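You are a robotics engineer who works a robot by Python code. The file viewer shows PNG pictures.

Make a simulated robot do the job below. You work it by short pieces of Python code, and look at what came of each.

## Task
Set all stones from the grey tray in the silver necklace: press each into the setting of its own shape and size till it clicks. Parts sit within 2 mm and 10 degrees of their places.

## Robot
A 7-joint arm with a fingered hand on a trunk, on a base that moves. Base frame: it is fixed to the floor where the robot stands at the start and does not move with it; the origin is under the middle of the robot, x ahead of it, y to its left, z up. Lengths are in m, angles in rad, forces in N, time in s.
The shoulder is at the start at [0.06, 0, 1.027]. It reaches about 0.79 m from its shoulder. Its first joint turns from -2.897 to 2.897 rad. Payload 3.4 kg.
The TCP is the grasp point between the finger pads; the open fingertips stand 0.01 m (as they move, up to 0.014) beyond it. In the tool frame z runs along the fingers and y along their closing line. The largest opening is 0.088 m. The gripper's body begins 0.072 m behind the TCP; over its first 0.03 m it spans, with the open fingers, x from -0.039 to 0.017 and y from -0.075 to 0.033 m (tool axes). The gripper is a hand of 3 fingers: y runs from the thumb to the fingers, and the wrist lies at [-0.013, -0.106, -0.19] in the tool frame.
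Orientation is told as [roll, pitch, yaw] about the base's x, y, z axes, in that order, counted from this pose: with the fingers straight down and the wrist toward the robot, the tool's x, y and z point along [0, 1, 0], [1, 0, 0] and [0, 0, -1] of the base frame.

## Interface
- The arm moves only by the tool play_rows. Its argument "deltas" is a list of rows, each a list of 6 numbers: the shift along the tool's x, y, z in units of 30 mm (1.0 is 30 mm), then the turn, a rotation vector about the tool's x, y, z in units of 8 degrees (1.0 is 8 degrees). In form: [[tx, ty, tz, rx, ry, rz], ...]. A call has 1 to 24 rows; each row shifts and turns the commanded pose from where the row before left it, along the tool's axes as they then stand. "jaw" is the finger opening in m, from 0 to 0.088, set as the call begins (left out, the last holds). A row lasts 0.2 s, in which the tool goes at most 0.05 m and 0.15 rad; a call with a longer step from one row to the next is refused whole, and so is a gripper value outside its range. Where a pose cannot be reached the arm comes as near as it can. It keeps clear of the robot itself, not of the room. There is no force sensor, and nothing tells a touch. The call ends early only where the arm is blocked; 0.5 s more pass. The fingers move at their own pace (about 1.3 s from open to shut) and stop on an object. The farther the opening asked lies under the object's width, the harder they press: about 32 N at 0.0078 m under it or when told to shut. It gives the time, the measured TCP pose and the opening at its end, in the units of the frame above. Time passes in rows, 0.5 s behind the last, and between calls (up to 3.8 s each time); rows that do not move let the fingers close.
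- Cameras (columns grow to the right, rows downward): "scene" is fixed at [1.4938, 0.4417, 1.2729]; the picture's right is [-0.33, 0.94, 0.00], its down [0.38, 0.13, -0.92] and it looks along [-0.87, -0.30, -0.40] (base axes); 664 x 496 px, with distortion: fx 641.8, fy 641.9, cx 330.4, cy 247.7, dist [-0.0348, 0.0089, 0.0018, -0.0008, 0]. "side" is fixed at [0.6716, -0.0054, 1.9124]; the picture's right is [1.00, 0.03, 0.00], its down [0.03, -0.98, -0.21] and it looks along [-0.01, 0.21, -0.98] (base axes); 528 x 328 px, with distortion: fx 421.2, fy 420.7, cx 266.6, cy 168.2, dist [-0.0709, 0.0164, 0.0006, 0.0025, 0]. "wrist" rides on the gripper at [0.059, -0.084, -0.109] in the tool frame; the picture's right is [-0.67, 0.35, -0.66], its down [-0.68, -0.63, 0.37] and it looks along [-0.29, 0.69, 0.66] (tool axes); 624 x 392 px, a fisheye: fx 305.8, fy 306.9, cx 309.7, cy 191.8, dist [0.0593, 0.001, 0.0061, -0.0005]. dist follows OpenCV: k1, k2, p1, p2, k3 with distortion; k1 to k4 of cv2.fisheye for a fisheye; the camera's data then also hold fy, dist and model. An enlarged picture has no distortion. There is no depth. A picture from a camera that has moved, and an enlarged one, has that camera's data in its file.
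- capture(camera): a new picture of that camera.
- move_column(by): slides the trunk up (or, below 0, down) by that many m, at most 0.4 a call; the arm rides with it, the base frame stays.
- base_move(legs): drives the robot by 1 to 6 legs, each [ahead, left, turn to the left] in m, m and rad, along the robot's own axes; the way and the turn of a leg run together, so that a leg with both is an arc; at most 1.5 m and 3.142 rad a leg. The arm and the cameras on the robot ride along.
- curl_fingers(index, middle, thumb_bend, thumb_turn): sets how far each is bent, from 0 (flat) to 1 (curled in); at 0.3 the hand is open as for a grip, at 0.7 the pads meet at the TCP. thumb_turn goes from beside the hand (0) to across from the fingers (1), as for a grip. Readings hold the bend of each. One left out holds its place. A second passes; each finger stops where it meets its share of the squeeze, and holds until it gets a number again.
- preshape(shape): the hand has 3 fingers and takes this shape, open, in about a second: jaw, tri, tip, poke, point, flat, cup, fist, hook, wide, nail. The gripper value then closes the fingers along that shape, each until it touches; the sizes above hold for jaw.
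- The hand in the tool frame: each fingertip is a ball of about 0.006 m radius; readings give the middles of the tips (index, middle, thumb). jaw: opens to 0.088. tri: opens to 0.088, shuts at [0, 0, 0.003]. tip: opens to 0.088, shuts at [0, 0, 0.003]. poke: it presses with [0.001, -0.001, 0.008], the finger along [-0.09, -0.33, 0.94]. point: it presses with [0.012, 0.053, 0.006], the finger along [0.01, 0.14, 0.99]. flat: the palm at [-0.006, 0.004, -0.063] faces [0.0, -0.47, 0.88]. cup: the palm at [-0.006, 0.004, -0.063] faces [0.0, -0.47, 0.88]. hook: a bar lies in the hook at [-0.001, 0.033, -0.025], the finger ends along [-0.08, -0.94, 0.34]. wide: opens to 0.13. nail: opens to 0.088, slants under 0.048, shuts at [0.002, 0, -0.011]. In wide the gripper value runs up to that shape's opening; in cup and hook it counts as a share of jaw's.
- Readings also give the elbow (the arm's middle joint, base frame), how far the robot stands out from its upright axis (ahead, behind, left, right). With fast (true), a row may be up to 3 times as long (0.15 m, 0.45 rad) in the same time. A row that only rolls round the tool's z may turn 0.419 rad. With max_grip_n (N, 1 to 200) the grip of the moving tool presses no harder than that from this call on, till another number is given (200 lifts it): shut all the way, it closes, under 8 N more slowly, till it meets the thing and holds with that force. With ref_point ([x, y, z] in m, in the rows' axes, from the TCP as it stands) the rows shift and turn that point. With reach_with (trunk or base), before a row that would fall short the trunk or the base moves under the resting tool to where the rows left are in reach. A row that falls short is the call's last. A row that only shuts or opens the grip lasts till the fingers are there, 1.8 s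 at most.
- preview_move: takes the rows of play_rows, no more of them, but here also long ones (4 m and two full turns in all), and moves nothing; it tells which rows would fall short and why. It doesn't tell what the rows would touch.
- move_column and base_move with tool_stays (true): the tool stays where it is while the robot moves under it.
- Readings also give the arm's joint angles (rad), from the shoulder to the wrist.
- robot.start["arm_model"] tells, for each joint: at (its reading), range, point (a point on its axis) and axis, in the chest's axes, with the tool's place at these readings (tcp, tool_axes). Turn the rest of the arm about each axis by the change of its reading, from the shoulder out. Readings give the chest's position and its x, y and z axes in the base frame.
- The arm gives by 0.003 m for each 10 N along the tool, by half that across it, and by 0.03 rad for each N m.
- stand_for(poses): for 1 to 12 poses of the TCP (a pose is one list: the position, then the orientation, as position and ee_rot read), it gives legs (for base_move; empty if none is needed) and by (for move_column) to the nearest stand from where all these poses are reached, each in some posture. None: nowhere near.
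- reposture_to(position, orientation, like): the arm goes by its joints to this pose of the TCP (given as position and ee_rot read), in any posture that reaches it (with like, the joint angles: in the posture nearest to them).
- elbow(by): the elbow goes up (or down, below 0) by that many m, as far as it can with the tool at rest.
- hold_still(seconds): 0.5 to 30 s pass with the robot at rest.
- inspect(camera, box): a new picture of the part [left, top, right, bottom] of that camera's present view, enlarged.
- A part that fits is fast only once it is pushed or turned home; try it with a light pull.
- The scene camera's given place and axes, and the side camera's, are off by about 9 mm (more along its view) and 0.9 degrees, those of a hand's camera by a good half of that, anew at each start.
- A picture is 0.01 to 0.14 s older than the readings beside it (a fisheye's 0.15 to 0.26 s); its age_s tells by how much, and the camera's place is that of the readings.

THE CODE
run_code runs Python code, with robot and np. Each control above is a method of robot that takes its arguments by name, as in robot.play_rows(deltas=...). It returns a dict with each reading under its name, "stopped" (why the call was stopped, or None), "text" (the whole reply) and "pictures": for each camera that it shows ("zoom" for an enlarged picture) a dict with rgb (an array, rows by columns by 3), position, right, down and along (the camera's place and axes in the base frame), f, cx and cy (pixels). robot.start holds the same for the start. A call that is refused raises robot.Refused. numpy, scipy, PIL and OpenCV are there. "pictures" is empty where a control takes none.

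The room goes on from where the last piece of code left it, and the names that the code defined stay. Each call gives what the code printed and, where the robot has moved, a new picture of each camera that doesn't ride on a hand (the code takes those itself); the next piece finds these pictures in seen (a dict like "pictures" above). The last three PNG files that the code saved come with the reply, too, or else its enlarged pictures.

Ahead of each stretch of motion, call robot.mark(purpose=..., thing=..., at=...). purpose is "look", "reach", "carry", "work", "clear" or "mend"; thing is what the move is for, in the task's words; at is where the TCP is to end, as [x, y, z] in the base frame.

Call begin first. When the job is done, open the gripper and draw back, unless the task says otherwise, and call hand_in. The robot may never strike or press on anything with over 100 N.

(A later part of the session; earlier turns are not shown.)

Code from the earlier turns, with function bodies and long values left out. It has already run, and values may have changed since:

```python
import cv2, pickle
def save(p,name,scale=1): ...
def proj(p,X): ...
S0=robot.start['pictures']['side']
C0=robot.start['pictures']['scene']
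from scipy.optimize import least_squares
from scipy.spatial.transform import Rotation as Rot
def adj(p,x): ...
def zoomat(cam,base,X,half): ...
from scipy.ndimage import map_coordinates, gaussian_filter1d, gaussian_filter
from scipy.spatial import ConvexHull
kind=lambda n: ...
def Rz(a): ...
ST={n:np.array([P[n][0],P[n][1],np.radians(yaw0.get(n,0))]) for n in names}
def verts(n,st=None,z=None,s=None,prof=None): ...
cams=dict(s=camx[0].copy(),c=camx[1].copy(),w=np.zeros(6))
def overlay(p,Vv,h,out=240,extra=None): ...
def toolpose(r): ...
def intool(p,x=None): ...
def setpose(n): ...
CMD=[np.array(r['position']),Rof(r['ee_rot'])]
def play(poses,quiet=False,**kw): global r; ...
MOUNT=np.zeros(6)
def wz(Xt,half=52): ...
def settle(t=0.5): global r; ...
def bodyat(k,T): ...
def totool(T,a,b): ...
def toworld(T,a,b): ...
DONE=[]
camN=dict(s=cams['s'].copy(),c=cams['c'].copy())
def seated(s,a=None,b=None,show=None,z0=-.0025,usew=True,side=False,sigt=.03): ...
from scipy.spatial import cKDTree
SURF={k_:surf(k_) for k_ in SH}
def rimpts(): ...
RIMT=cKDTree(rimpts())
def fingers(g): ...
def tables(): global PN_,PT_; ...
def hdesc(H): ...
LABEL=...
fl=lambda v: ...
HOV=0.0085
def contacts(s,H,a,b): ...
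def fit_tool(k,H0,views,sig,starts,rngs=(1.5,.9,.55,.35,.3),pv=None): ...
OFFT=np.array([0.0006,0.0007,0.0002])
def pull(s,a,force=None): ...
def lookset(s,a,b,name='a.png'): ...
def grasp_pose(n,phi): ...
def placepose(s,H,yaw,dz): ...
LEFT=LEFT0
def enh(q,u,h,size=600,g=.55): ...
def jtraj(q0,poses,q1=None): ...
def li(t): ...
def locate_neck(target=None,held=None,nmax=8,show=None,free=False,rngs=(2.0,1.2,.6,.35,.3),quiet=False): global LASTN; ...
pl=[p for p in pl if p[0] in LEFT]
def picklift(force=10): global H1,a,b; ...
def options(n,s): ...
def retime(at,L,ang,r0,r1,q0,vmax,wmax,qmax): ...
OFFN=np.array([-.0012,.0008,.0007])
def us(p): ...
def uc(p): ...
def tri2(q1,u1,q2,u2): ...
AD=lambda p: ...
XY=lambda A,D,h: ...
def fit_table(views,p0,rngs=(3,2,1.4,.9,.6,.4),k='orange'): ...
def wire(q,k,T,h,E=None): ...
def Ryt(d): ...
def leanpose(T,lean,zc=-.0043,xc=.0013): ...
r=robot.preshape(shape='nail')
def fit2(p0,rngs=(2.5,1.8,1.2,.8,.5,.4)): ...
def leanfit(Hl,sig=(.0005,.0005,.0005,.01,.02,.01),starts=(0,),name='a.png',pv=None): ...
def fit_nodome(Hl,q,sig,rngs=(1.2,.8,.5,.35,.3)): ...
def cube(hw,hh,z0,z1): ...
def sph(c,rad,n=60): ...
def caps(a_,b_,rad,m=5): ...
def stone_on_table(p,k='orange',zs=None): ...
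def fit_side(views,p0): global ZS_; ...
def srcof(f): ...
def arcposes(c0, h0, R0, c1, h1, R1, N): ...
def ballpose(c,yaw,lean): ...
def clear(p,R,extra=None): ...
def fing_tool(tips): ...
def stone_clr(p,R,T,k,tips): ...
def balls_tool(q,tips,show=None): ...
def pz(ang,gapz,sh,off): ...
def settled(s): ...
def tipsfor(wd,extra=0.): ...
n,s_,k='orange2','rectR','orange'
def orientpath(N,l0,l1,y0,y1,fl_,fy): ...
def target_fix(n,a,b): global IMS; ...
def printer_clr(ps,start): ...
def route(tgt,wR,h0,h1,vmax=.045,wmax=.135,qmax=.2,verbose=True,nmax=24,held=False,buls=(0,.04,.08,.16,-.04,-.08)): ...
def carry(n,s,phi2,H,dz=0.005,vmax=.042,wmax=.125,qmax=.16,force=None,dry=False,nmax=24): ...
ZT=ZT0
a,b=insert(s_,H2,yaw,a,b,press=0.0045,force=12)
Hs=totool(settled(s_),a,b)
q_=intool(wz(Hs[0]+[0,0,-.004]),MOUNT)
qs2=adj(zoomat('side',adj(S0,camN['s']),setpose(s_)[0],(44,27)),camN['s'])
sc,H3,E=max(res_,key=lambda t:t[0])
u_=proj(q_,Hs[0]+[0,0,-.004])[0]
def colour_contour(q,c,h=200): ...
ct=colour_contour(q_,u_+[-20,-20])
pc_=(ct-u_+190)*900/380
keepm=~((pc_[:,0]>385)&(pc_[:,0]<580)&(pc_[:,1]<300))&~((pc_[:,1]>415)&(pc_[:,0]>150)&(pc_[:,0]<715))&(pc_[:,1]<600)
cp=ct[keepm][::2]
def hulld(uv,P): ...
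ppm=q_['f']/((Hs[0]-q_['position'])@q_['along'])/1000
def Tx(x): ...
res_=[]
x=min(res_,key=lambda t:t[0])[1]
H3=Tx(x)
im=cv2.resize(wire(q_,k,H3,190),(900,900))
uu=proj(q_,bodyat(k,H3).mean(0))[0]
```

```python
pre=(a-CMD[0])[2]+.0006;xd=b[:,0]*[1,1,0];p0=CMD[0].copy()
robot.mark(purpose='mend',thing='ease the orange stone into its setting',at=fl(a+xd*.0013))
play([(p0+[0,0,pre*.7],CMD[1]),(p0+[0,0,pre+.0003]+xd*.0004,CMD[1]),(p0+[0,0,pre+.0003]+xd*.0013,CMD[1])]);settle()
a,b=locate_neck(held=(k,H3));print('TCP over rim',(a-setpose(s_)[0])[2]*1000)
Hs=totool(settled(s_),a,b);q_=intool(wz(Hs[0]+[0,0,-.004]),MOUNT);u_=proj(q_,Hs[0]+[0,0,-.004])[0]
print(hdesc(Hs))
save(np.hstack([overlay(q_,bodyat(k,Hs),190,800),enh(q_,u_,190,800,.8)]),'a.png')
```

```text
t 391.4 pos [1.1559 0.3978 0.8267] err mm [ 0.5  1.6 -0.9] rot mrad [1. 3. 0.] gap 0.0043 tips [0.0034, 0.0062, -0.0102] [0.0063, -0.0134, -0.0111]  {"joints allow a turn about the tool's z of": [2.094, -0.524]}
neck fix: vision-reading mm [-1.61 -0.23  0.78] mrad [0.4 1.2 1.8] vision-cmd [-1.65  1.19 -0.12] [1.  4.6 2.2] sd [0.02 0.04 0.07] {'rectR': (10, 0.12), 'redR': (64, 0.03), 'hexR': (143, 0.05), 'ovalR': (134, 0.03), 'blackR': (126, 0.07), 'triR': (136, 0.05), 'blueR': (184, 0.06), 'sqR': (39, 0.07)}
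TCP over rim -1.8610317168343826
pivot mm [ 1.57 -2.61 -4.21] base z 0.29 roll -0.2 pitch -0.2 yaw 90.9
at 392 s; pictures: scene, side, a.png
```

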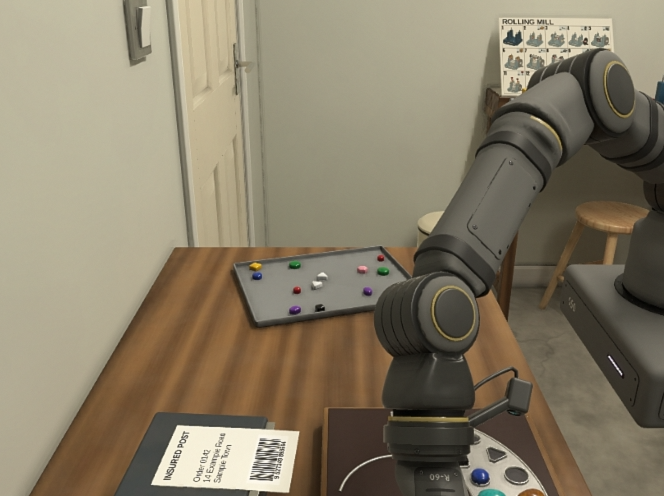

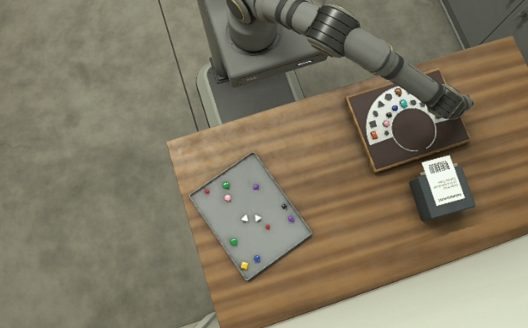

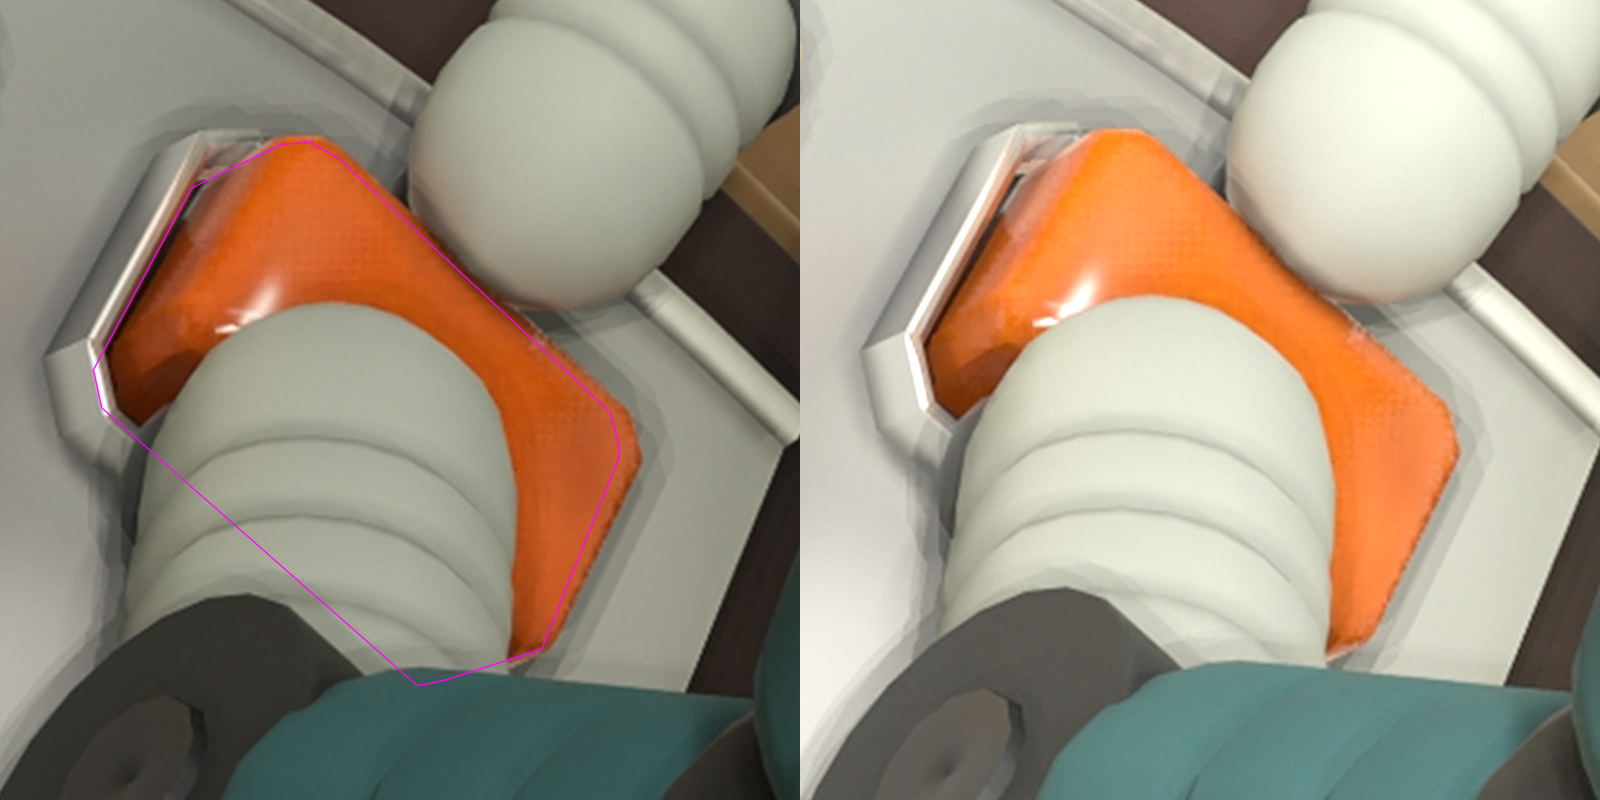

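```python
def cfit(q_,Hs,keepf,starts,k,h=190,size=800,prior=([0,0,-1.,0,0,0],[2,1.,1.5,15,15,8])):
    u_=proj(q_,Hs[0]+[0,0,-.004])[0];ct=colour_contour(q_,u_+[0,-40]);pc_=(ct-u_+h)*size/(2*h);cp=ct[keepf(pc_[:,0],pc_[:,1])][::2]
    ppm=q_['f']/((Hs[0]-q_['position'])@q_['along'])/1000
    def Tx(x): return Hs[0]+x[:3]/1000,Rot.from_rotvec(np.radians(x[3:])).as_matrix()@Hs[1]
    res_=[]
    for x0 in starts:
        so=least_squares(lambda x:np.r_[(hulld(proj(q_,bodyat(k,Tx(x))),cp)+.5)/ppm/.08*.4,(x-prior[0])/prior[1]],np.array(x0,float),loss='soft_l1');res_.append((so.cost,so.x));print(round(so.cost,1),so.x.round(2))
    x=min(res_,key=lambda t:t[0])[1];H3=Tx(x)
    im=cv2.resize(wire(q_,k,H3,h),(size,size));uu=proj(q_,bodyat(k,H3).mean(0))[0]
    for p in (cp-uu+h)*size/(2*h): cv2.circle(im,(int(p[0]),int(p[1])),2,(0,255,255),-1)
    return H3,im
kf=lambda X_,Y_:((X_>250)&(X_<405)&(Y_<215))|((X_>545)&(Y_>340)&(Y_<645))|((X_<180)&(Y_>240)&(Y_<350)&(X_+.62*Y_<350))
H3,im=cfit(q_,Hs,kf,([0,0,-1,0,0,0],[0,0,-1,10,0,0],[0,0,-1,-10,0,0],[-1,0,-1,-10,-7,0]),k);print(hdesc(H3));contacts(s_,H3,a,b);save(im,'a.png')
```

```text
242.6 [ 30.31 -44.65 -62.13   7.76 -14.52 -10.16]
242.7 [ 30.31 -44.67 -62.14   7.77 -14.44 -10.12]
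242.6 [ 30.3  -44.66 -62.13   7.83 -14.54 -10.13]
242.6 [ 30.31 -44.65 -62.13   7.76 -14.51 -10.16]
pivot mm [ 33.05 -46.77 -66.16] base z -61.84 roll 14.9 pitch 6.3 yaw 102.2
[ 38.77 -51.32  58.48] outside by 54.41
[ 37.6  -52.12  58.88] outside by 54.44
[ 21.01 -48.53  62.92] outside by 44.20
[ 20.2  -47.31  63.  ] outside by 42.80
[ 21.85 -37.98  61.49] outside by 34.54
[ 23.02 -37.18  61.09] outside by 34.28
[ 39.61 -40.77  57.05] outside by 46.58
[ 40.42 -41.99  56.97] outside by 48.04
at 392 s; pictures: a.png
```

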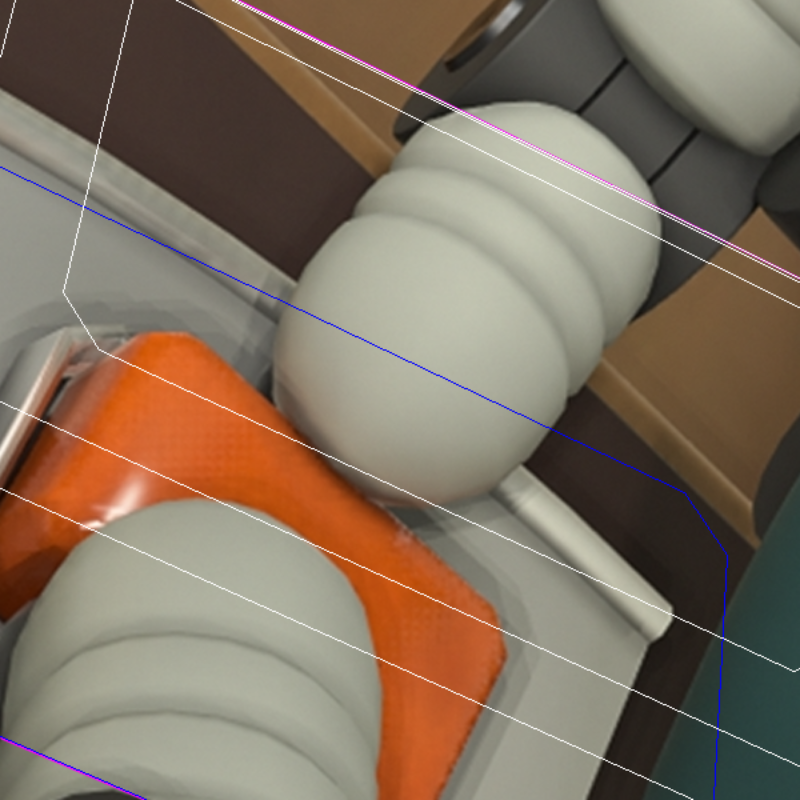

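```python
def colour_contour(q,c,h=200):
    im=q['rgb'].astype(float);sat=(im[...,0]-im[...,1])/(im.sum(2)+25);m=(gaussian_filter(sat,.8)>.19).astype(np.uint8)
    nl,lb,stt,cc=cv2.connectedComponentsWithStats(m);w=lb[int(c[1])-80:int(c[1])+120,int(c[0])-100:int(c[0])+100];j=np.bincount(w[w>0]).argmax()
    return max(cv2.findContours((lb==j).astype(np.uint8),cv2.RETR_EXTERNAL,cv2.CHAIN_APPROX_NONE)[0],key=len)[:,0].astype(float)
H3,im=cfit(q_,Hs,kf,([0,0,-1,0,0,0],[0,0,-1,10,0,0],[0,0,-1,-10,0,0],[-1,0,-1,-10,-7,0]),k);print(hdesc(H3));contacts(s_,H3,a,b);save(im,'a.png')
```

```text
12.6 [ 0.05 -0.62 -1.28  0.96 -5.55  4.15]
12.6 [ 0.05 -0.62 -1.28  0.96 -5.55  4.15]
12.6 [ 0.05 -0.62 -1.28  0.96 -5.55  4.15]
12.6 [ 0.05 -0.62 -1.28  0.96 -5.55  4.15]
pivot mm [ 2.05 -3.15 -5.46] base z -0.99 roll 5.3 pitch 1.0 yaw 86.8
[10.04 -4.86 -1.73] outside by 0.34
[ 9.06 -5.96 -1.62] outside by 0.29
[-8.28 -6.93  0.01] outside by 1.22
[-9.37 -5.95  0.1 ] outside by 0.57
[-9.92  3.63 -0.01] outside by 0.21
[-8.95  4.73 -0.12] outside by -0.68
[ 8.4   5.7  -1.76] outside by -0.01
[ 9.49  4.72 -1.85] outside by -0.21
at 392 s; pictures: a.png
```

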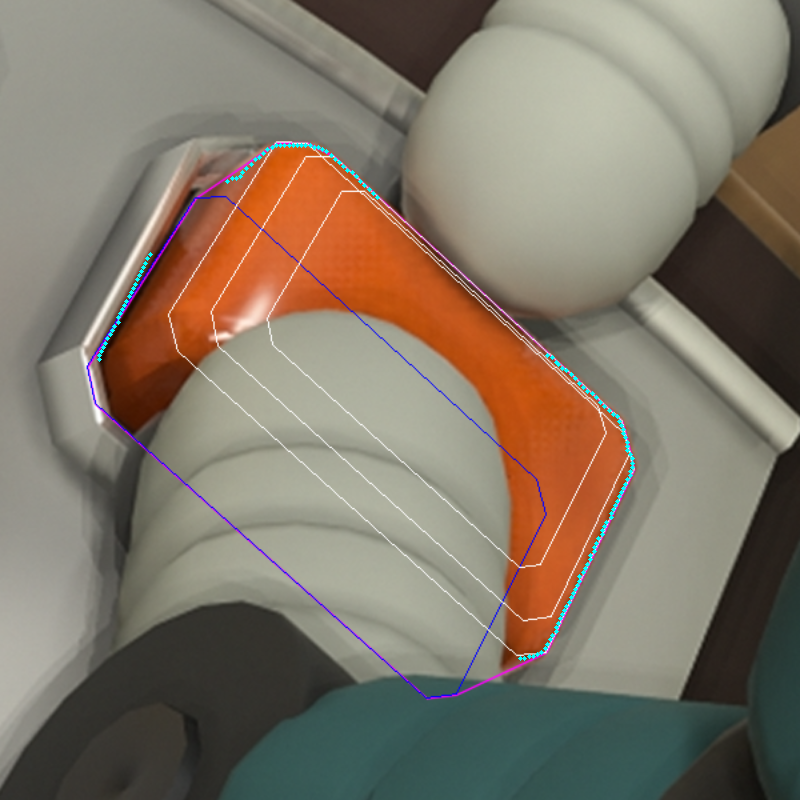

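```python
yd=b[:,1]*[1,1,0];p0=CMD[0].copy()
play([(p0,CMD[1]),(p0+yd*.0006,CMD[1]),(p0+yd*.0006,CMD[1]),(p0+yd*.0006-[0,0,.0008],CMD[1])],max_grip_n=5);settle();print(r['finger_gap'],r['fingertips'])
a,b=locate_neck(held=(k,H3));print('TCP over rim',(a-setpose(s_)[0])[2]*1000)
Hs=totool(settled(s_),a,b);q_=intool(wz(Hs[0]+[0,0,-.004]),MOUNT);u_=proj(q_,Hs[0]+[0,0,-.004])[0]
print(hdesc(Hs))
save(np.hstack([overlay(q_,bodyat(k,Hs),190,800),enh(q_,u_,190,800,.8)]),'a.png')
```

```text
t 393.3 pos [1.156  0.3968 0.8261] err mm [-0.   0.4 -0.7] rot mrad [ 1.  3. -2.] gap 0.0048 tips [0.0032, 0.0068, -0.0097] [0.0039, -0.013, -0.0114]  {"joints allow a turn about the tool's z of": [2.094, -0.524]}
0.0048 [[0.0032, 0.0068, -0.0097], [-0.0072, -0.0019, -0.0483], [0.0039, -0.013, -0.0114]]
neck fix: vision-reading mm [-2.38  0.93  0.55] mrad [0.7 1.3 2.2] vision-cmd [-2.39  1.45 -0.14] [1.2 4.6 0.6] sd [0.02 0.04 0.07] {'rectR': (4, 0.04), 'redR': (60, 0.03), 'hexR': (145, 0.03), 'ovalR': (135, 0.03), 'blackR': (126, 0.07), 'triR': (135, 0.04), 'blueR': (184, 0.05), 'sqR': (39, 0.08)}
TCP over rim -2.685495002540561
pivot mm [ 1.07 -2.6  -5.03] base z -0.53 roll -0.2 pitch -0.2 yaw 91.0
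at 394 s; pictures: scene, side, a.png
```

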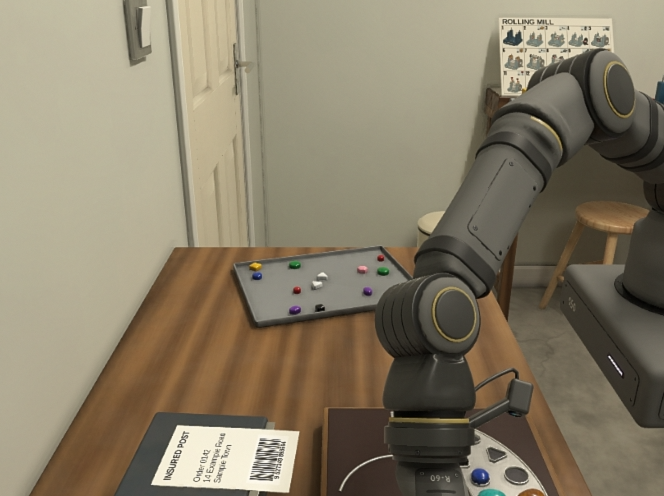

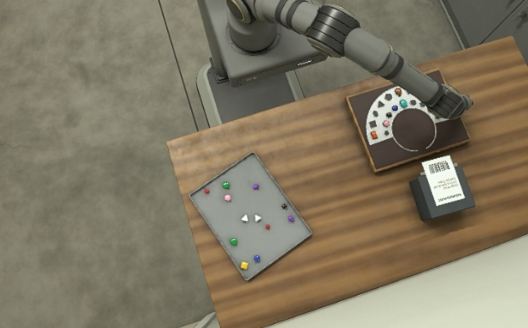

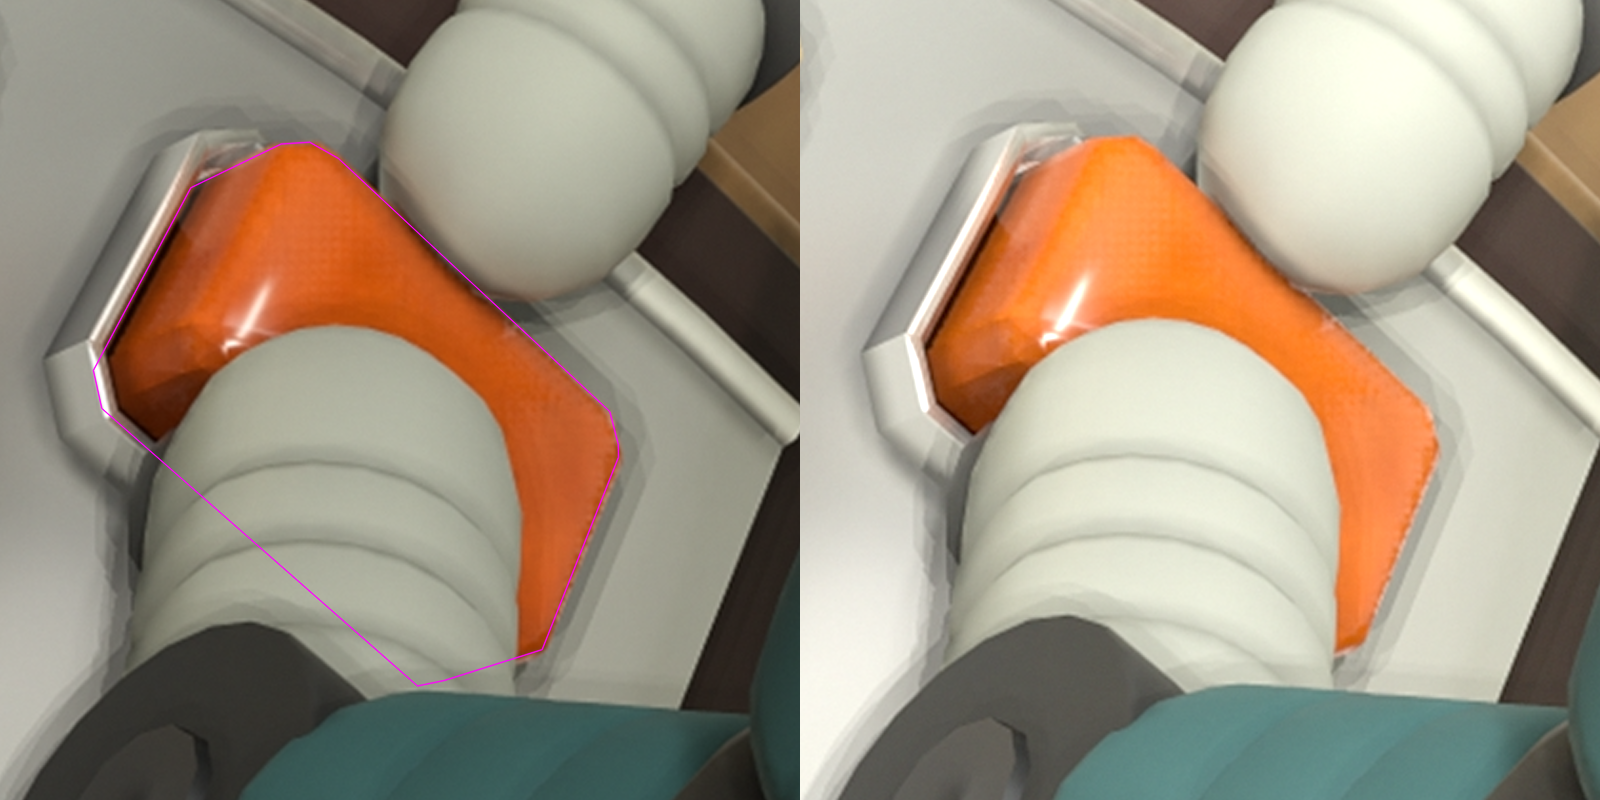

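```python
robot.mark(purpose='work',thing='press the '+LABEL[k]+' into its setting',at=fl(a))
p0=CMD[0]-xd*.0005
play([(p0-[0,0,z],CMD[1]) for z in(.0015,.0035,.0046)],max_grip_n=11);settle()
a,b=locate_neck(held=(k,totool(settled(s_),*toolpose(r))));print('TCP over rim',(a-setpose(s_)[0])[2]*1000,r['finger_gap'],r['fingertips'])
x=seated(s_,a,b,show='a.png',z0=-.002)
```

```text
t 394.7 pos [1.156  0.397  0.8245] err mm [-0.2  1.1  2.3] rot mrad [ 2.  1. -7.] gap 0.0059 tips [0.0077, 0.0074, -0.0106] [0.0039, -0.0122, -0.0109]  {"joints allow a turn about the tool's z of": [2.094, -0.524]}
neck fix: vision-reading mm [-1.8   0.91  1.14] mrad [-0.5  1.5  3.1] vision-cmd [-1.97  2.    3.45] [ 2.   2.3 -3.5] sd [0.02 0.04 0.07] {'rectR': (1, 0.2), 'redR': (66, 0.02), 'hexR': (144, 0.05), 'ovalR': (134, 0.04), 'blackR': (126, 0.08), 'triR': (135, 0.04), 'blueR': (184, 0.05), 'sqR': (39, 0.07)}
TCP over rim -3.6949324132800054 0.0059 [[0.0077, 0.0074, -0.0106], [-0.0068, -0.0018, -0.0484], [0.0039, -0.0122, -0.0109]]
seated rectR mm [-0.01 -0.02 -2.2 ] rot deg [-0.9 -0.1  0.6] [(41, 0.03)]
at 395 s; pictures: scene, side, a.png
```

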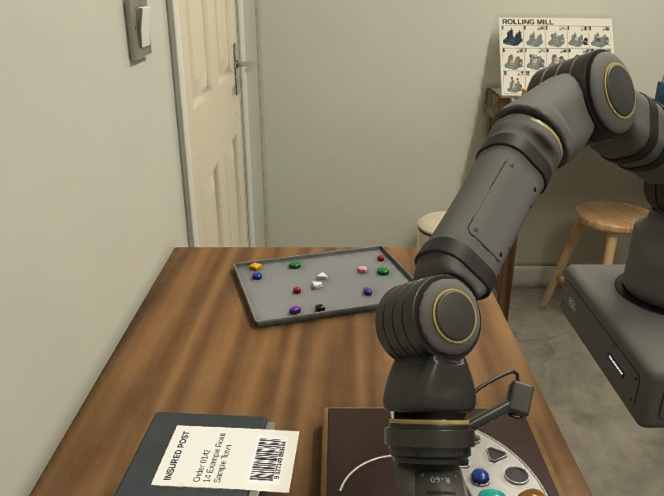

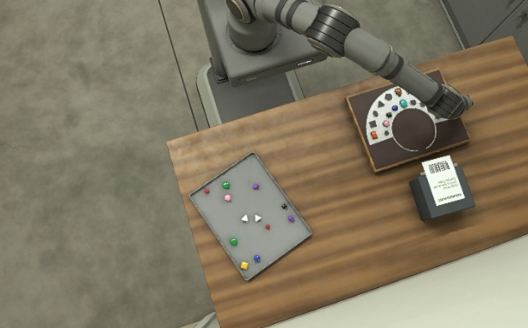

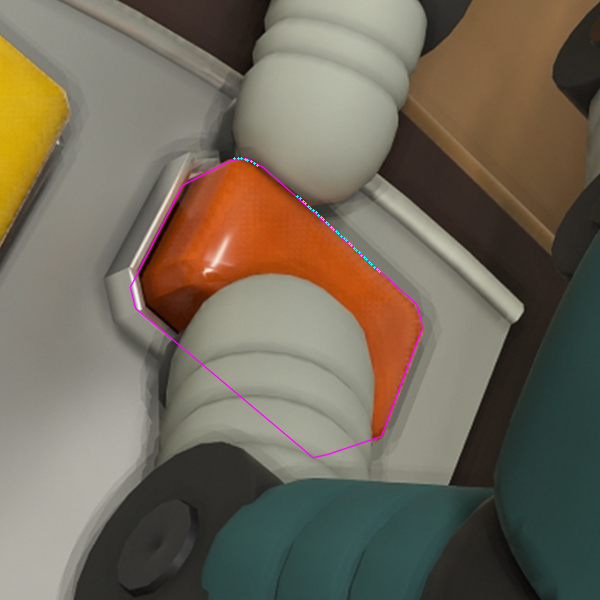

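```python
def pullcheck(force=None):
    global a,b
    a,b=pull(s_,a,force);lookset(s_,a,b);seated(s_,a,b,z0=-.002)
pullcheck(7)
seated('sqR',a,b,z0=-.002,show='b.png')
```

```text
t 397.3 pos [1.1569 0.3972 0.8304] err mm [ 0.7  1.3 -1.2] rot mrad [3. 5. 0.] gap 0.0 tips [0.003, 0.0023, -0.0114] [0.0023, -0.0061, -0.012]  {"joints allow a turn about the tool's z of": [2.094, -0.524]}
neck fix: vision-reading mm [-2.37 -0.19  0.88] mrad [-0.6  0.4  0.6] vision-cmd [-1.64  1.11 -0.45] [2.5 5.7 1.1] sd [0.02 0.04 0.07] {'rectR': (7, 0.19), 'redR': (104, 0.04), 'hexR': (135, 0.06), 'ovalR': (134, 0.03), 'blackR': (126, 0.07), 'triR': (132, 0.03), 'blueR': (184, 0.06), 'sqR': (39, 0.07)}
TCP over rim 1.85 gap 0.0 [[0.003, 0.0023, -0.0114], [-0.0071, -0.0032, -0.0462], [0.0023, -0.0061, -0.012]]
seated rectR mm [-0.02 -0.03 -2.1 ] rot deg [ 0.2 -0.1  0. ] [(26, 0.02)]
seated sqR mm [ 0.01 -0.01 -2.2 ] rot deg [-1.  -0.1  0.3] [(116, 0.05)]
at 398 s; pictures: scene, side, a.png, b.png
```

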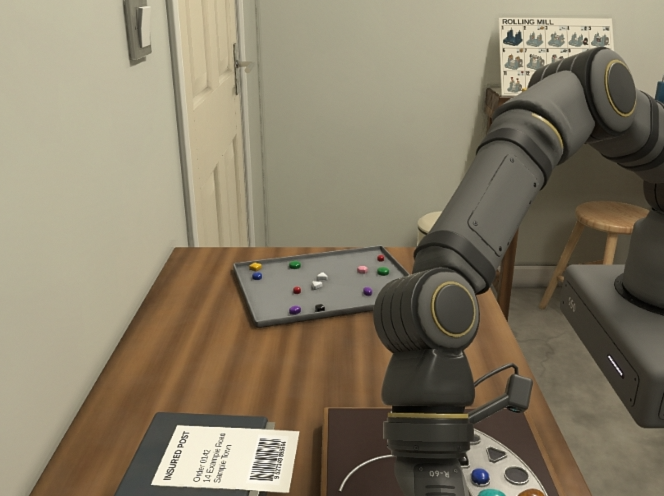

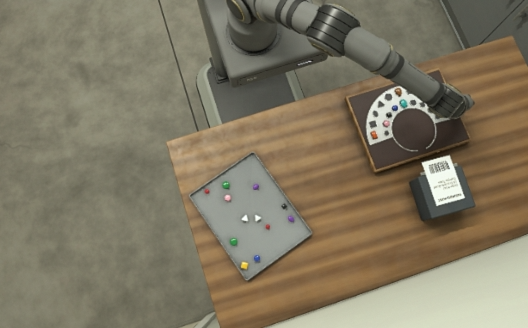

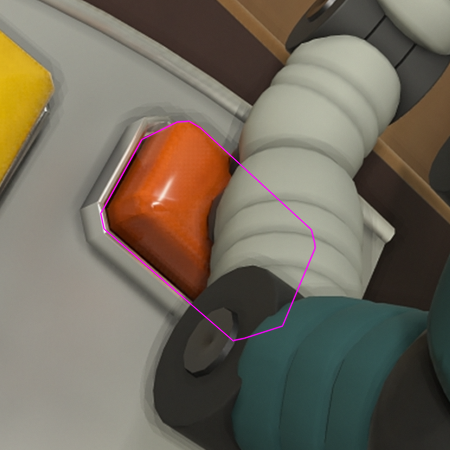

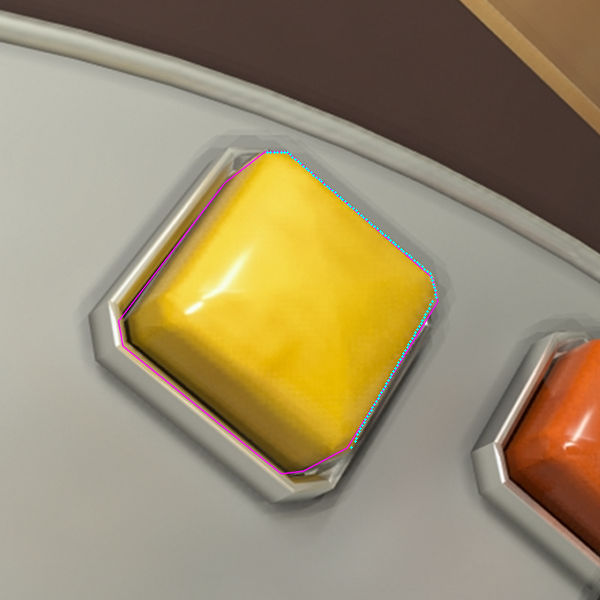

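```python
DONE.append(s_);GOV=None;TILT=0;print(DONE,LEFT,ZT)
tables()
for n_,s2 in pl:
    if n_ in LEFT: print('---',n_,s2,np.round(ST[n_][:2],3),round(np.degrees(ST[n_][2]),1),np.round(setpose(s2)[0][:2],3));options(n_,s2)
```

```text
['rectL', 'hexL', 'blueL', 'blackL', 'teal', 'drop', 'sqR', 'rectR'] ['red1', 'green1', 'purple1', 'pink1', 'black2', 'white1', 'white2', 'purple2', 'red2', 'green2', 'blue2', 'yellow2'] 0.804789916408311
--- yellow2 sqL [ 0.614 -0.029] -10.7 [0.944 0.353]
yellow2 270 -30.9 0.522 -1.8 {}
yellow2 315 14.1 0.552 1.65 {}
sqL 0 90.0 0.378 {'hexL': 2.6}
sqL 180 -90.0 0.471 {'hexL': 0.6}
sqL 225 -45.0 0.393 {'rectL': 1.8}
sqL 270 0.0 0.321 {'rectL': 0.9}
sqL 315 45.0 0.314 {}
--- white2 triL [0.642 0.092] 3.7 [0.966 0.41 ]
white2 0 73.5 0.531 57.82 {'white1': -0.6}
white2 240 -46.5 0.412 55.55 {}
white2 300 13.5 0.428 75.09 {'red2': 3.3}
triL 120 -60.0 0.424 {}
triL 180 0.0 0.32 {}
triL 240 60.0 0.308 {'blueL': 3.8}
--- green1 greenL [0.556 0.177] -0.0 [0.988 0.433]
green1 0 69.8 0.464 3.7 {}
green1 15 84.8 0.487 9.74 {}
green1 195 -95.2 0.385 12.66 {}
green1 210 -80.2 0.359 19.68 {}
green1 225 -65.2 0.339 17.08 {}
green1 240 -50.2 0.325 9.3 {}
green1 255 -35.2 0.319 3.41 {'pink1': 3.0}
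green1 270 -20.2 0.324 0.8 {'pink1': 0.7}
green1 285 -5.2 0.337 0.3 {'pink1': -0.1}
green1 300 9.8 0.358 -0.22 {}
green1 315 24.8 0.383 -0.22 {}
green1 330 39.8 0.41 0.35 {}
green1 345 54.8 0.438 0.88 {}
greenL 0 90.0 0.354 {'drop': 0.1}
greenL 180 -90.0 0.486 {'drop': -1.2}
greenL 195 -75.0 0.466 {'drop': -1.5}
greenL 210 -60.0 0.442 {'drop': -0.1}
greenL 225 -45.0 0.415 {'drop': 3.2}
greenL 240 -30.0 0.387 {}
greenL 255 -15.0 0.36 {'blueL': 3.2}
greenL 270 0.0 0.336 {'blueL': 1.4}
greenL 285 15.0 0.317 {'blueL': 1.4}
greenL 300 30.0 0.307 {'blueL': 3.5}
greenL 315 45.0 0.306 {}
greenL 330 60.0 0.314 {}
greenL 345 75.0 0.331 {'drop': 1.4}
--- blue2 blueR [ 0.645 -0.011] 0.0 [1.055 0.42 ]
blue2 210 -80.2 0.558 15.74 {'yellow2': 0.4}
blue2 225 -65.2 0.535 17.71 {'yellow2': 1.5}
blue2 240 -50.2 0.517 11.28 {}
blue2 255 -35.2 0.506 6.16 {}
blue2 270 -20.2 0.504 2.9 {}
blue2 285 -5.2 0.51 1.69 {}
blue2 300 9.8 0.525 1.17 {}
blue2 315 24.8 0.546 1.18 {}
blueR 0 90.0 0.417 {'teal': -2.0}
blueR 180 -90.0 0.555 {'teal': -1.1}
blueR 195 -75.0 0.534 {'teal': 0.3}
blueR 210 -60.0 0.51 {'teal': 3.3}
blueR 225 -45.0 0.483 {}
blueR 240 -30.0 0.455 {}
blueR 255 -15.0 0.428 {}
blueR 270 0.0 0.404 {}
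blueR 285 15.0 0.386 {}
blueR 300 30.0 0.375 {}
blueR 315 45.0 0.372 {'teal': 1.9}
blueR 330 60.0 0.38 {'teal': -1.0}
blueR 345 75.0 0.395 {'teal': -2.1}
--- pink1 hexR [0.562 0.143] 15.2 [1.104 0.401]
pink1 0 85.0 0.518 40.15 {}
pink1 180 -95.0 0.419 43.42 {}
pink1 240 -35.0 0.352 32.63 {'green1': 1.6}
pink1 300 25.0 0.413 22.89 {}
hexR 0 90.0 0.467 {'sqR': 2.0}
hexR 240 -30.0 0.506 {}
hexR 300 30.0 0.426 {}
--- black2 blackR [0.711 0.125] 42.9 [1.081 0.415]
black2 180 -67.2 0.427 -3.15 {}
black2 270 22.8 0.405 8.0 {'purple2': 2.8}
blackR 0 90.0 0.441 {}
blackR 270 0.0 0.431 {}
--- green2 greenR [0.583 0.03 ] 0.0 [1.047 0.454]
green2 195 -95.2 0.534 0.47 {}
green2 210 -80.2 0.508 -0.28 {}
green2 225 -65.2 0.487 -0.26 {}
green2 240 -50.2 0.471 0.51 {}
green2 255 -35.2 0.464 1.66 {}
green2 270 -20.2 0.465 4.11 {}
green2 285 -5.2 0.475 9.32 {}
green2 300 9.8 0.493 16.08 {}
green2 315 24.8 0.516 13.64 {}
green2 330 39.8 0.542 6.19 {}
greenR 0 90.0 0.392 {'drop': -1.2}
greenR 180 -90.0 0.54 {'drop': 0.1}
greenR 195 -75.0 0.52 {'drop': 1.4}
greenR 210 -60.0 0.497 {}
greenR 225 -45.0 0.471 {}
greenR 240 -30.0 0.443 {}
greenR 255 -15.0 0.415 {}
greenR 270 0.0 0.39 {}
greenR 285 15.0 0.37 {}
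greenR 300 30.0 0.357 {}
greenR 315 45.0 0.352 {'drop': 3.2}
greenR 330 60.0 0.357 {'drop': -0.1}
greenR 345 75.0 0.371 {'drop': -1.5}
--- white1 triR [0.61 0.09] 76.7 [1.079 0.452]
white1 120 -93.5 0.476 48.3 {'white2': -0.4}
white1 180 -33.5 0.403 56.44 {}
white1 240 26.5 0.454 70.24 {}
white1 300 86.5 0.56 45.36 {'white2': 1.1}
triR 120 -60.0 0.529 {}
triR 180 0.0 0.422 {}
triR 240 60.0 0.388 {}
--- purple2 ovalL [0.73  0.093] -40.2 [0.951 0.383]
purple2 0 29.6 0.448 8.99 {'black2': 1.9}
purple2 270 -60.4 0.453 -1.79 {}
ovalL 90 -90.0 0.465 {'blackL': 3.6}
ovalL 180 0.0 0.315 {}
ovalL 270 90.0 0.36 {}
--- red2 redL [0.67  0.071] 0.0 [0.98  0.329]
red2 0 69.8 0.543 53.21 {}
red2 195 -95.2 0.513 46.2 {}
red2 210 -80.2 0.486 45.04 {}
red2 225 -65.2 0.461 45.04 {}
red2 240 -50.2 0.442 46.27 {}
red2 255 -35.2 0.429 49.53 {}
red2 270 -20.2 0.425 48.81 {}
red2 285 -5.2 0.43 44.84 {}
red2 300 9.8 0.443 42.81 {'white2': 1.1}
red2 315 24.8 0.463 42.82 {'white2': -0.2}
red2 330 39.8 0.488 44.89 {'white2': 0.2}
red2 345 54.8 0.515 48.88 {'white2': 1.1}
redL 0 90.0 0.419 {'rectL': 0.6}
redL 180 -90.0 0.513 {'rectL': 3.5}
redL 195 -75.0 0.49 {'rectL': 3.8}
redL 210 -60.0 0.463 {}
redL 225 -45.0 0.435 {'hexL': 1.1}
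redL 240 -30.0 0.408 {'hexL': -1.4}
redL 255 -15.0 0.383 {'hexL': -1.5}
redL 270 0.0 0.364 {'hexL': -0.6}
redL 285 15.0 0.353 {'hexL': 2.4}
redL 300 30.0 0.35 {}
redL 315 45.0 0.357 {}
redL 330 60.0 0.372 {'rectL': 1.4}
redL 345 75.0 0.394 {'rectL': 0.6}
--- purple1 ovalR [0.635 0.175] 39.8 [1.108 0.441]
purple1 180 -70.3 0.36 8.83 {}
purple1 270 19.7 0.356 38.45 {}
ovalR 180 0.0 0.452 {}
ovalR 270 90.0 0.451 {}
--- red1 redR [0.506 0.158] -0.0 [1.12  0.381]
red1 0 69.8 0.5 -0.72 {}
red1 15 84.8 0.522 0.9 {}
red1 195 -95.2 0.401 2.42 {}
red1 210 -80.2 0.377 6.81 {}
red1 225 -65.2 0.359 4.65 {}
red1 240 -50.2 0.349 0.79 {}
red1 255 -35.2 0.347 -0.82 {}
red1 270 -20.2 0.355 -2.28 {}
red1 285 -5.2 0.372 -3.05 {}
red1 300 9.8 0.394 -3.39 {}
red1 315 24.8 0.42 -3.38 {}
red1 330 39.8 0.448 -3.03 {}
red1 345 54.8 0.475 -2.23 {}
redR 0 90.0 0.492 {'rectR': 3.5}
redR 225 -45.0 0.554 {'sqR': 3.1}
redR 240 -30.0 0.526 {'sqR': 3.1}
redR 255 -15.0 0.5 {}
redR 270 0.0 0.477 {}
redR 285 15.0 0.459 {}
redR 300 30.0 0.449 {}
redR 315 45.0 0.448 {}
redR 330 60.0 0.455 {}
redR 345 75.0 0.471 {'rectR': 3.8}
at 398 s; pictures: none, as the robot has not moved
```

```python
def fing_full(g_):
    # spheres in the tool frame for a stone pinched with nail gap g_ (mm)
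    F=fingers(g_).copy();return np.c_[F[:,0]+.0018,F[:,1]-.0007,-F[:,2]-.0016,F[:,3]]
def pick_clr(n,phi,extra=2.5):
    want,wR,wd=grasp_pose(n,phi);S=fing_full(wd*1000+extra);W=S[:,:3]@wR.T+want-[0,0,ZT]
    o={'rim':round(float((RIMT.query(W)[0]-S[:,3]).min()*1000),1),'floor':round(float((W[:,2]-S[:,3]).min()*1000),1)}
    for m in LEFT:
        if m!=n:
            c=(cKDTree(SURF[kind(m)]@Rz(ST[m][2]).T+np.r_[ST[m][:2],0]).query(W)[0]-S[:,3]).min()*1000
            if c<4:o[m]=round(float(c),1)
    return o
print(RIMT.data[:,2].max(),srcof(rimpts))
for TILT in(0,-3,-4,-5,-6): print(TILT,pick_clr('yellow2',270),pick_clr('yellow2',270,0))
TILT=0
qs2=adj(zoomat('side',adj(S0,cams['s']),np.r_[ST['yellow2'][:2],ZT],(44,27)),cams['s']);qc2=adj(zoomat('scene',adj(C0,cams['c']),np.r_[ST['yellow2'][:2],ZT],(55,41)),cams['c'])
save(np.hstack([overlay(qs2,verts('yellow2'),130,600),overlay(qc2,verts('yellow2'),200,600)]),'a.png')
```

```text
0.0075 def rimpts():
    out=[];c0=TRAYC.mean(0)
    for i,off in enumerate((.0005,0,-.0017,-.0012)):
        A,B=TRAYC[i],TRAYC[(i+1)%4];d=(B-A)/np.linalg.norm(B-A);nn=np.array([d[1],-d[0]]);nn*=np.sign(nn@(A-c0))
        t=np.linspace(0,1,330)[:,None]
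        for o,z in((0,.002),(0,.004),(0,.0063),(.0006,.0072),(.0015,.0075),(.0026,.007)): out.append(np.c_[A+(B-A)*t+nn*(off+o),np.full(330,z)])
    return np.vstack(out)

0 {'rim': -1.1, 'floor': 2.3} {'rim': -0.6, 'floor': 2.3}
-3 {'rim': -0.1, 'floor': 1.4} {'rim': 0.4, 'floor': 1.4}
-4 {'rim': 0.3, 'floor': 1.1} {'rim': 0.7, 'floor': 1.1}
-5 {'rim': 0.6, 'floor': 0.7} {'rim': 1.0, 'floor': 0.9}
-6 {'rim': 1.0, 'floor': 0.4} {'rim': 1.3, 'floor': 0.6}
at 398 s; pictures: a.png
```

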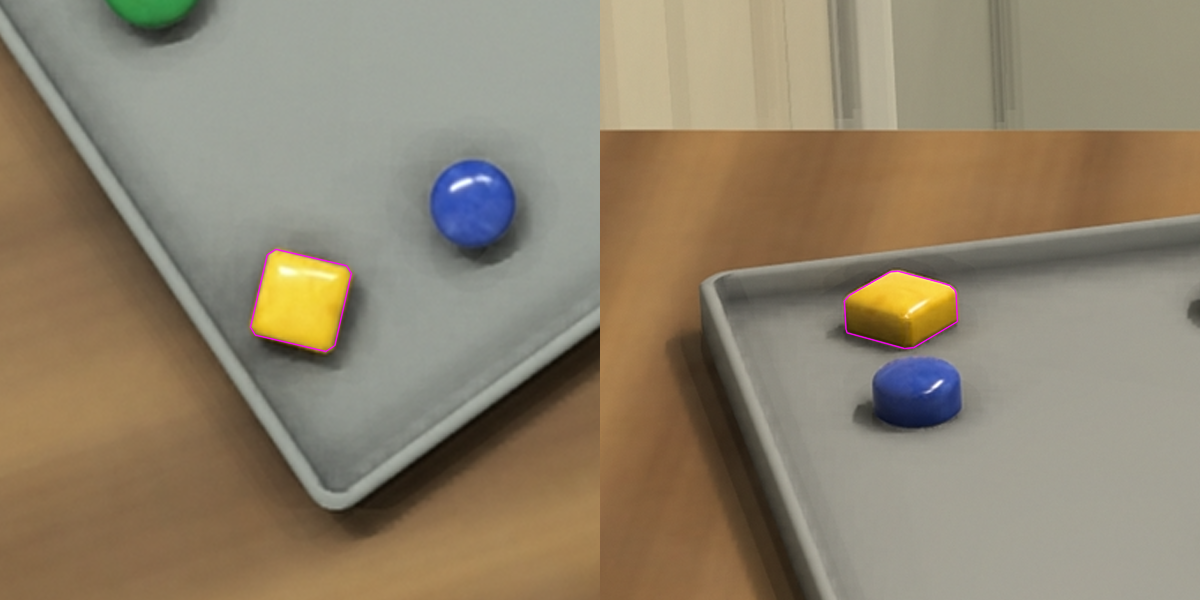

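```python
def dryplan(n,s,phi,phi2s,**kw):
    global r
    keep=(CMD[0].copy(),CMD[1].copy(),r);k=kind(n)
    try:
        want,wR,wd=grasp_pose(n,phi);print('approach',end=' ');ps=route(want+[0,0,HOV]-OFFT,wR,.035,.045,vmax=.048,wmax=.145)
        q=jtraj(np.array(r['joint angles']),ps+[(want+[0,0,.015],wR)])[-1];H=totool((np.r_[ST[n][:2],ZT],Rz(ST[n][2])),want,wR)
        r=dict(r);r['joint angles']=list(q);CMD[0],CMD[1]=want+[0,0,.015],wR
        for ph2 in phi2s:
            w2,R2=placepose(s,H,np.degrees(setpose(s)[1])+ph2,.005);print('carry',ph2,end=' ')
            try: route(w2-OFFN,R2,.025,.03,**dict(dict(vmax=.042,wmax=.125,qmax=.16,held=True),**kw))
            except Exception as e: print('none',e)
    finally: CMD[0],CMD[1],r=keep
n,s_,k='yellow2','sqL','yellow';phi,phi2=270,270;TILT=-3;GOV=(.0004,-.0018,.0014)
print(pick_clr(n,phi,2));dryplan(n,s_,phi,(270,0))
```

```text
{'rim': -0.4, 'floor': 1.2}
approach route 19 rows bulge 0 turn 0.02 0.96 top 0.872 max joint step 0.16 margin 0.69 end [ 0.05  1.05 -0.48  1.18  0.56  0.33 -0.09] printer 29 bias [-0.13  0.28  0.07] zmax 0.07 xrange -0.13 -0.0
carry 270 route 18 rows bulge 0 turn 0.02 0.96 top 0.862 max joint step 0.15 margin 0.31 end [-1.77  0.68 -1.1   2.23  0.62  0.1   0.32] printer 106 bias [ 0.14  0.16 -0.02] zmax -0.0 xrange -0.0 0.14
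carry 0 route 21 rows bulge 0.16 turn 0.02 0.96 top 0.87 max joint step 0.14 margin 0.6 end [ 0.38  0.68  0.8   1.96  0.43  0.52 -1.68] printer 104 bias [-0.08  0.08  0.19] zmax 0.19 xrange -0.08 0.0
at 398 s; pictures: none, as the robot has not moved
```

```python
print(np.round(CMD[0],4),r['position'],r['time_s'],DONE,n,s_,phi,phi2)
assert np.linalg.norm(CMD[0]-np.array(r['position']))<.004
TILT=-3.5;GOV=(.0004,-.0017,.0014);print(pick_clr(n,phi,2.5))
ok=picklift(6);print(ok)
```

```text
[1.1562 0.3959 0.8316] [1.1569, 0.3972, 0.8303] 397.8 ['rectL', 'hexL', 'blueL', 'blackL', 'teal', 'drop', 'sqR', 'rectR'] yellow2 sqL 270 270
{'rim': -0.2, 'floor': 1.1}
route 19 rows bulge 0 turn 0.02 0.96 top 0.872 max joint step 0.16 margin 0.69 end [ 0.04  1.04 -0.49  1.19  0.58  0.31 -0.11] printer 29 bias [-0.13  0.28  0.08] zmax 0.08 xrange -0.13 -0.0
t 402.6 pos [ 0.6117 -0.0281  0.8106] err mm [-0.7  2.6 -0.8] rot mrad [0. 1. 3.] gap 0.0182 tips [0.002, 0.0146, -0.0098] [0.0021, -0.0167, -0.012]  {"joints allow a turn about the tool's z of": [0.873, -1.047]}
tray fix: vision-reading mm [-0.44  0.9   0.5 ] mrad [-0.9  0.8 -0.3] vision-cmd [-1.16  1.89 -1.03] [-0.6  1.8  2.3] {'blue2': 0.03, 'yellow2': 0.08}
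target yellow2 shift mm/deg [ 0.15  0.06 -2.96] [(168, 0.07)] 100
to go [ 1.76 -1.19 -7.27]
t 404.1 pos [ 0.6146 -0.0308  0.8049] err mm [0.3 1.  0.7] rot mrad [1. 2. 1.] gap 0.0183 tips [0.0022, 0.0159, -0.0117] [0.0021, -0.0167, -0.012]  {"joints allow a turn about the tool's z of": [0.873, -1.047]}
tray fix: vision-reading mm [-1.33  0.93 -1.04] mrad [-0.5  0.7  0.8] vision-cmd [ 0.08  1.72 -0.1 ] [0.  2.2 1.5] {'blue2': 0.03, 'yellow2': 0.05}
to go [-1.24  0.17 -0.93] in tool [-1.24  0.07  0.94]
target yellow2 shift mm/deg [-0.03  0.04  0.  ] [(173, 0.05)] 108
t 405.9 pos [ 0.6151 -0.029   0.8032] err mm [ 2.1  2.6 -0. ] rot mrad [-3.  0.  3.] gap 0.0115 tips [0.0029, 0.0115, -0.0115] [0.0013, -0.0143, -0.0112]  {"joints allow a turn about the tool's z of": [0.873, -1.047]}
0.0114 [[0.0029, 0.0115, -0.0115], [-0.0073, -0.0035, -0.048], [0.0014, -0.0137, -0.0118]]
tray fix: vision-reading mm [-2.4  -0.93 -0.13] mrad [ 0.  -0.   0.1] vision-cmd [-0.32  1.66 -0.26] [-2.8  0.3  0.9] {'blue2': 0.02}
TCP height -1.82
target yellow2 shift mm/deg [-0.72  1.34 -0.13] [(151, 0.06)] 102
pivot mm [-0.23 -1.64 -6.37] base z -1.88 roll 0.1 pitch 3.6 yaw 90.0
t 407.5 pos [ 0.6126 -0.0289  0.8176] err mm [-0.4  2.7 -0.6] rot mrad [ 1.  2. -1.] gap 0.0111 tips [0.0025, 0.0119, -0.0102] [0.0024, -0.0137, -0.0102]  {"joints allow a turn about the tool's z of": [0.873, -1.047]}
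0.0111 [[0.0025, 0.0119, -0.0102], [-0.0067, -0.0022, -0.049], [0.0024, -0.0137, -0.0102]]
tray fix: vision-reading mm [-0.19 -1.06 -0.56] mrad [-0.1 -0.  -0.1] vision-cmd [-0.52  1.63 -1.19] [ 0.4  1.5 -1.4] {'blue2': 0.02}
in hand: pivot mm [-0.09 -1.93 -6.54] base z -2.05 roll 2.2 pitch 3.9 yaw 89.9 pivot shift [ 0.15 -0.28 -0.11] [(158, 0.04), (30, 0.1)] 140
True
at 408 s; pictures: scene, side, b.png, a.png
```

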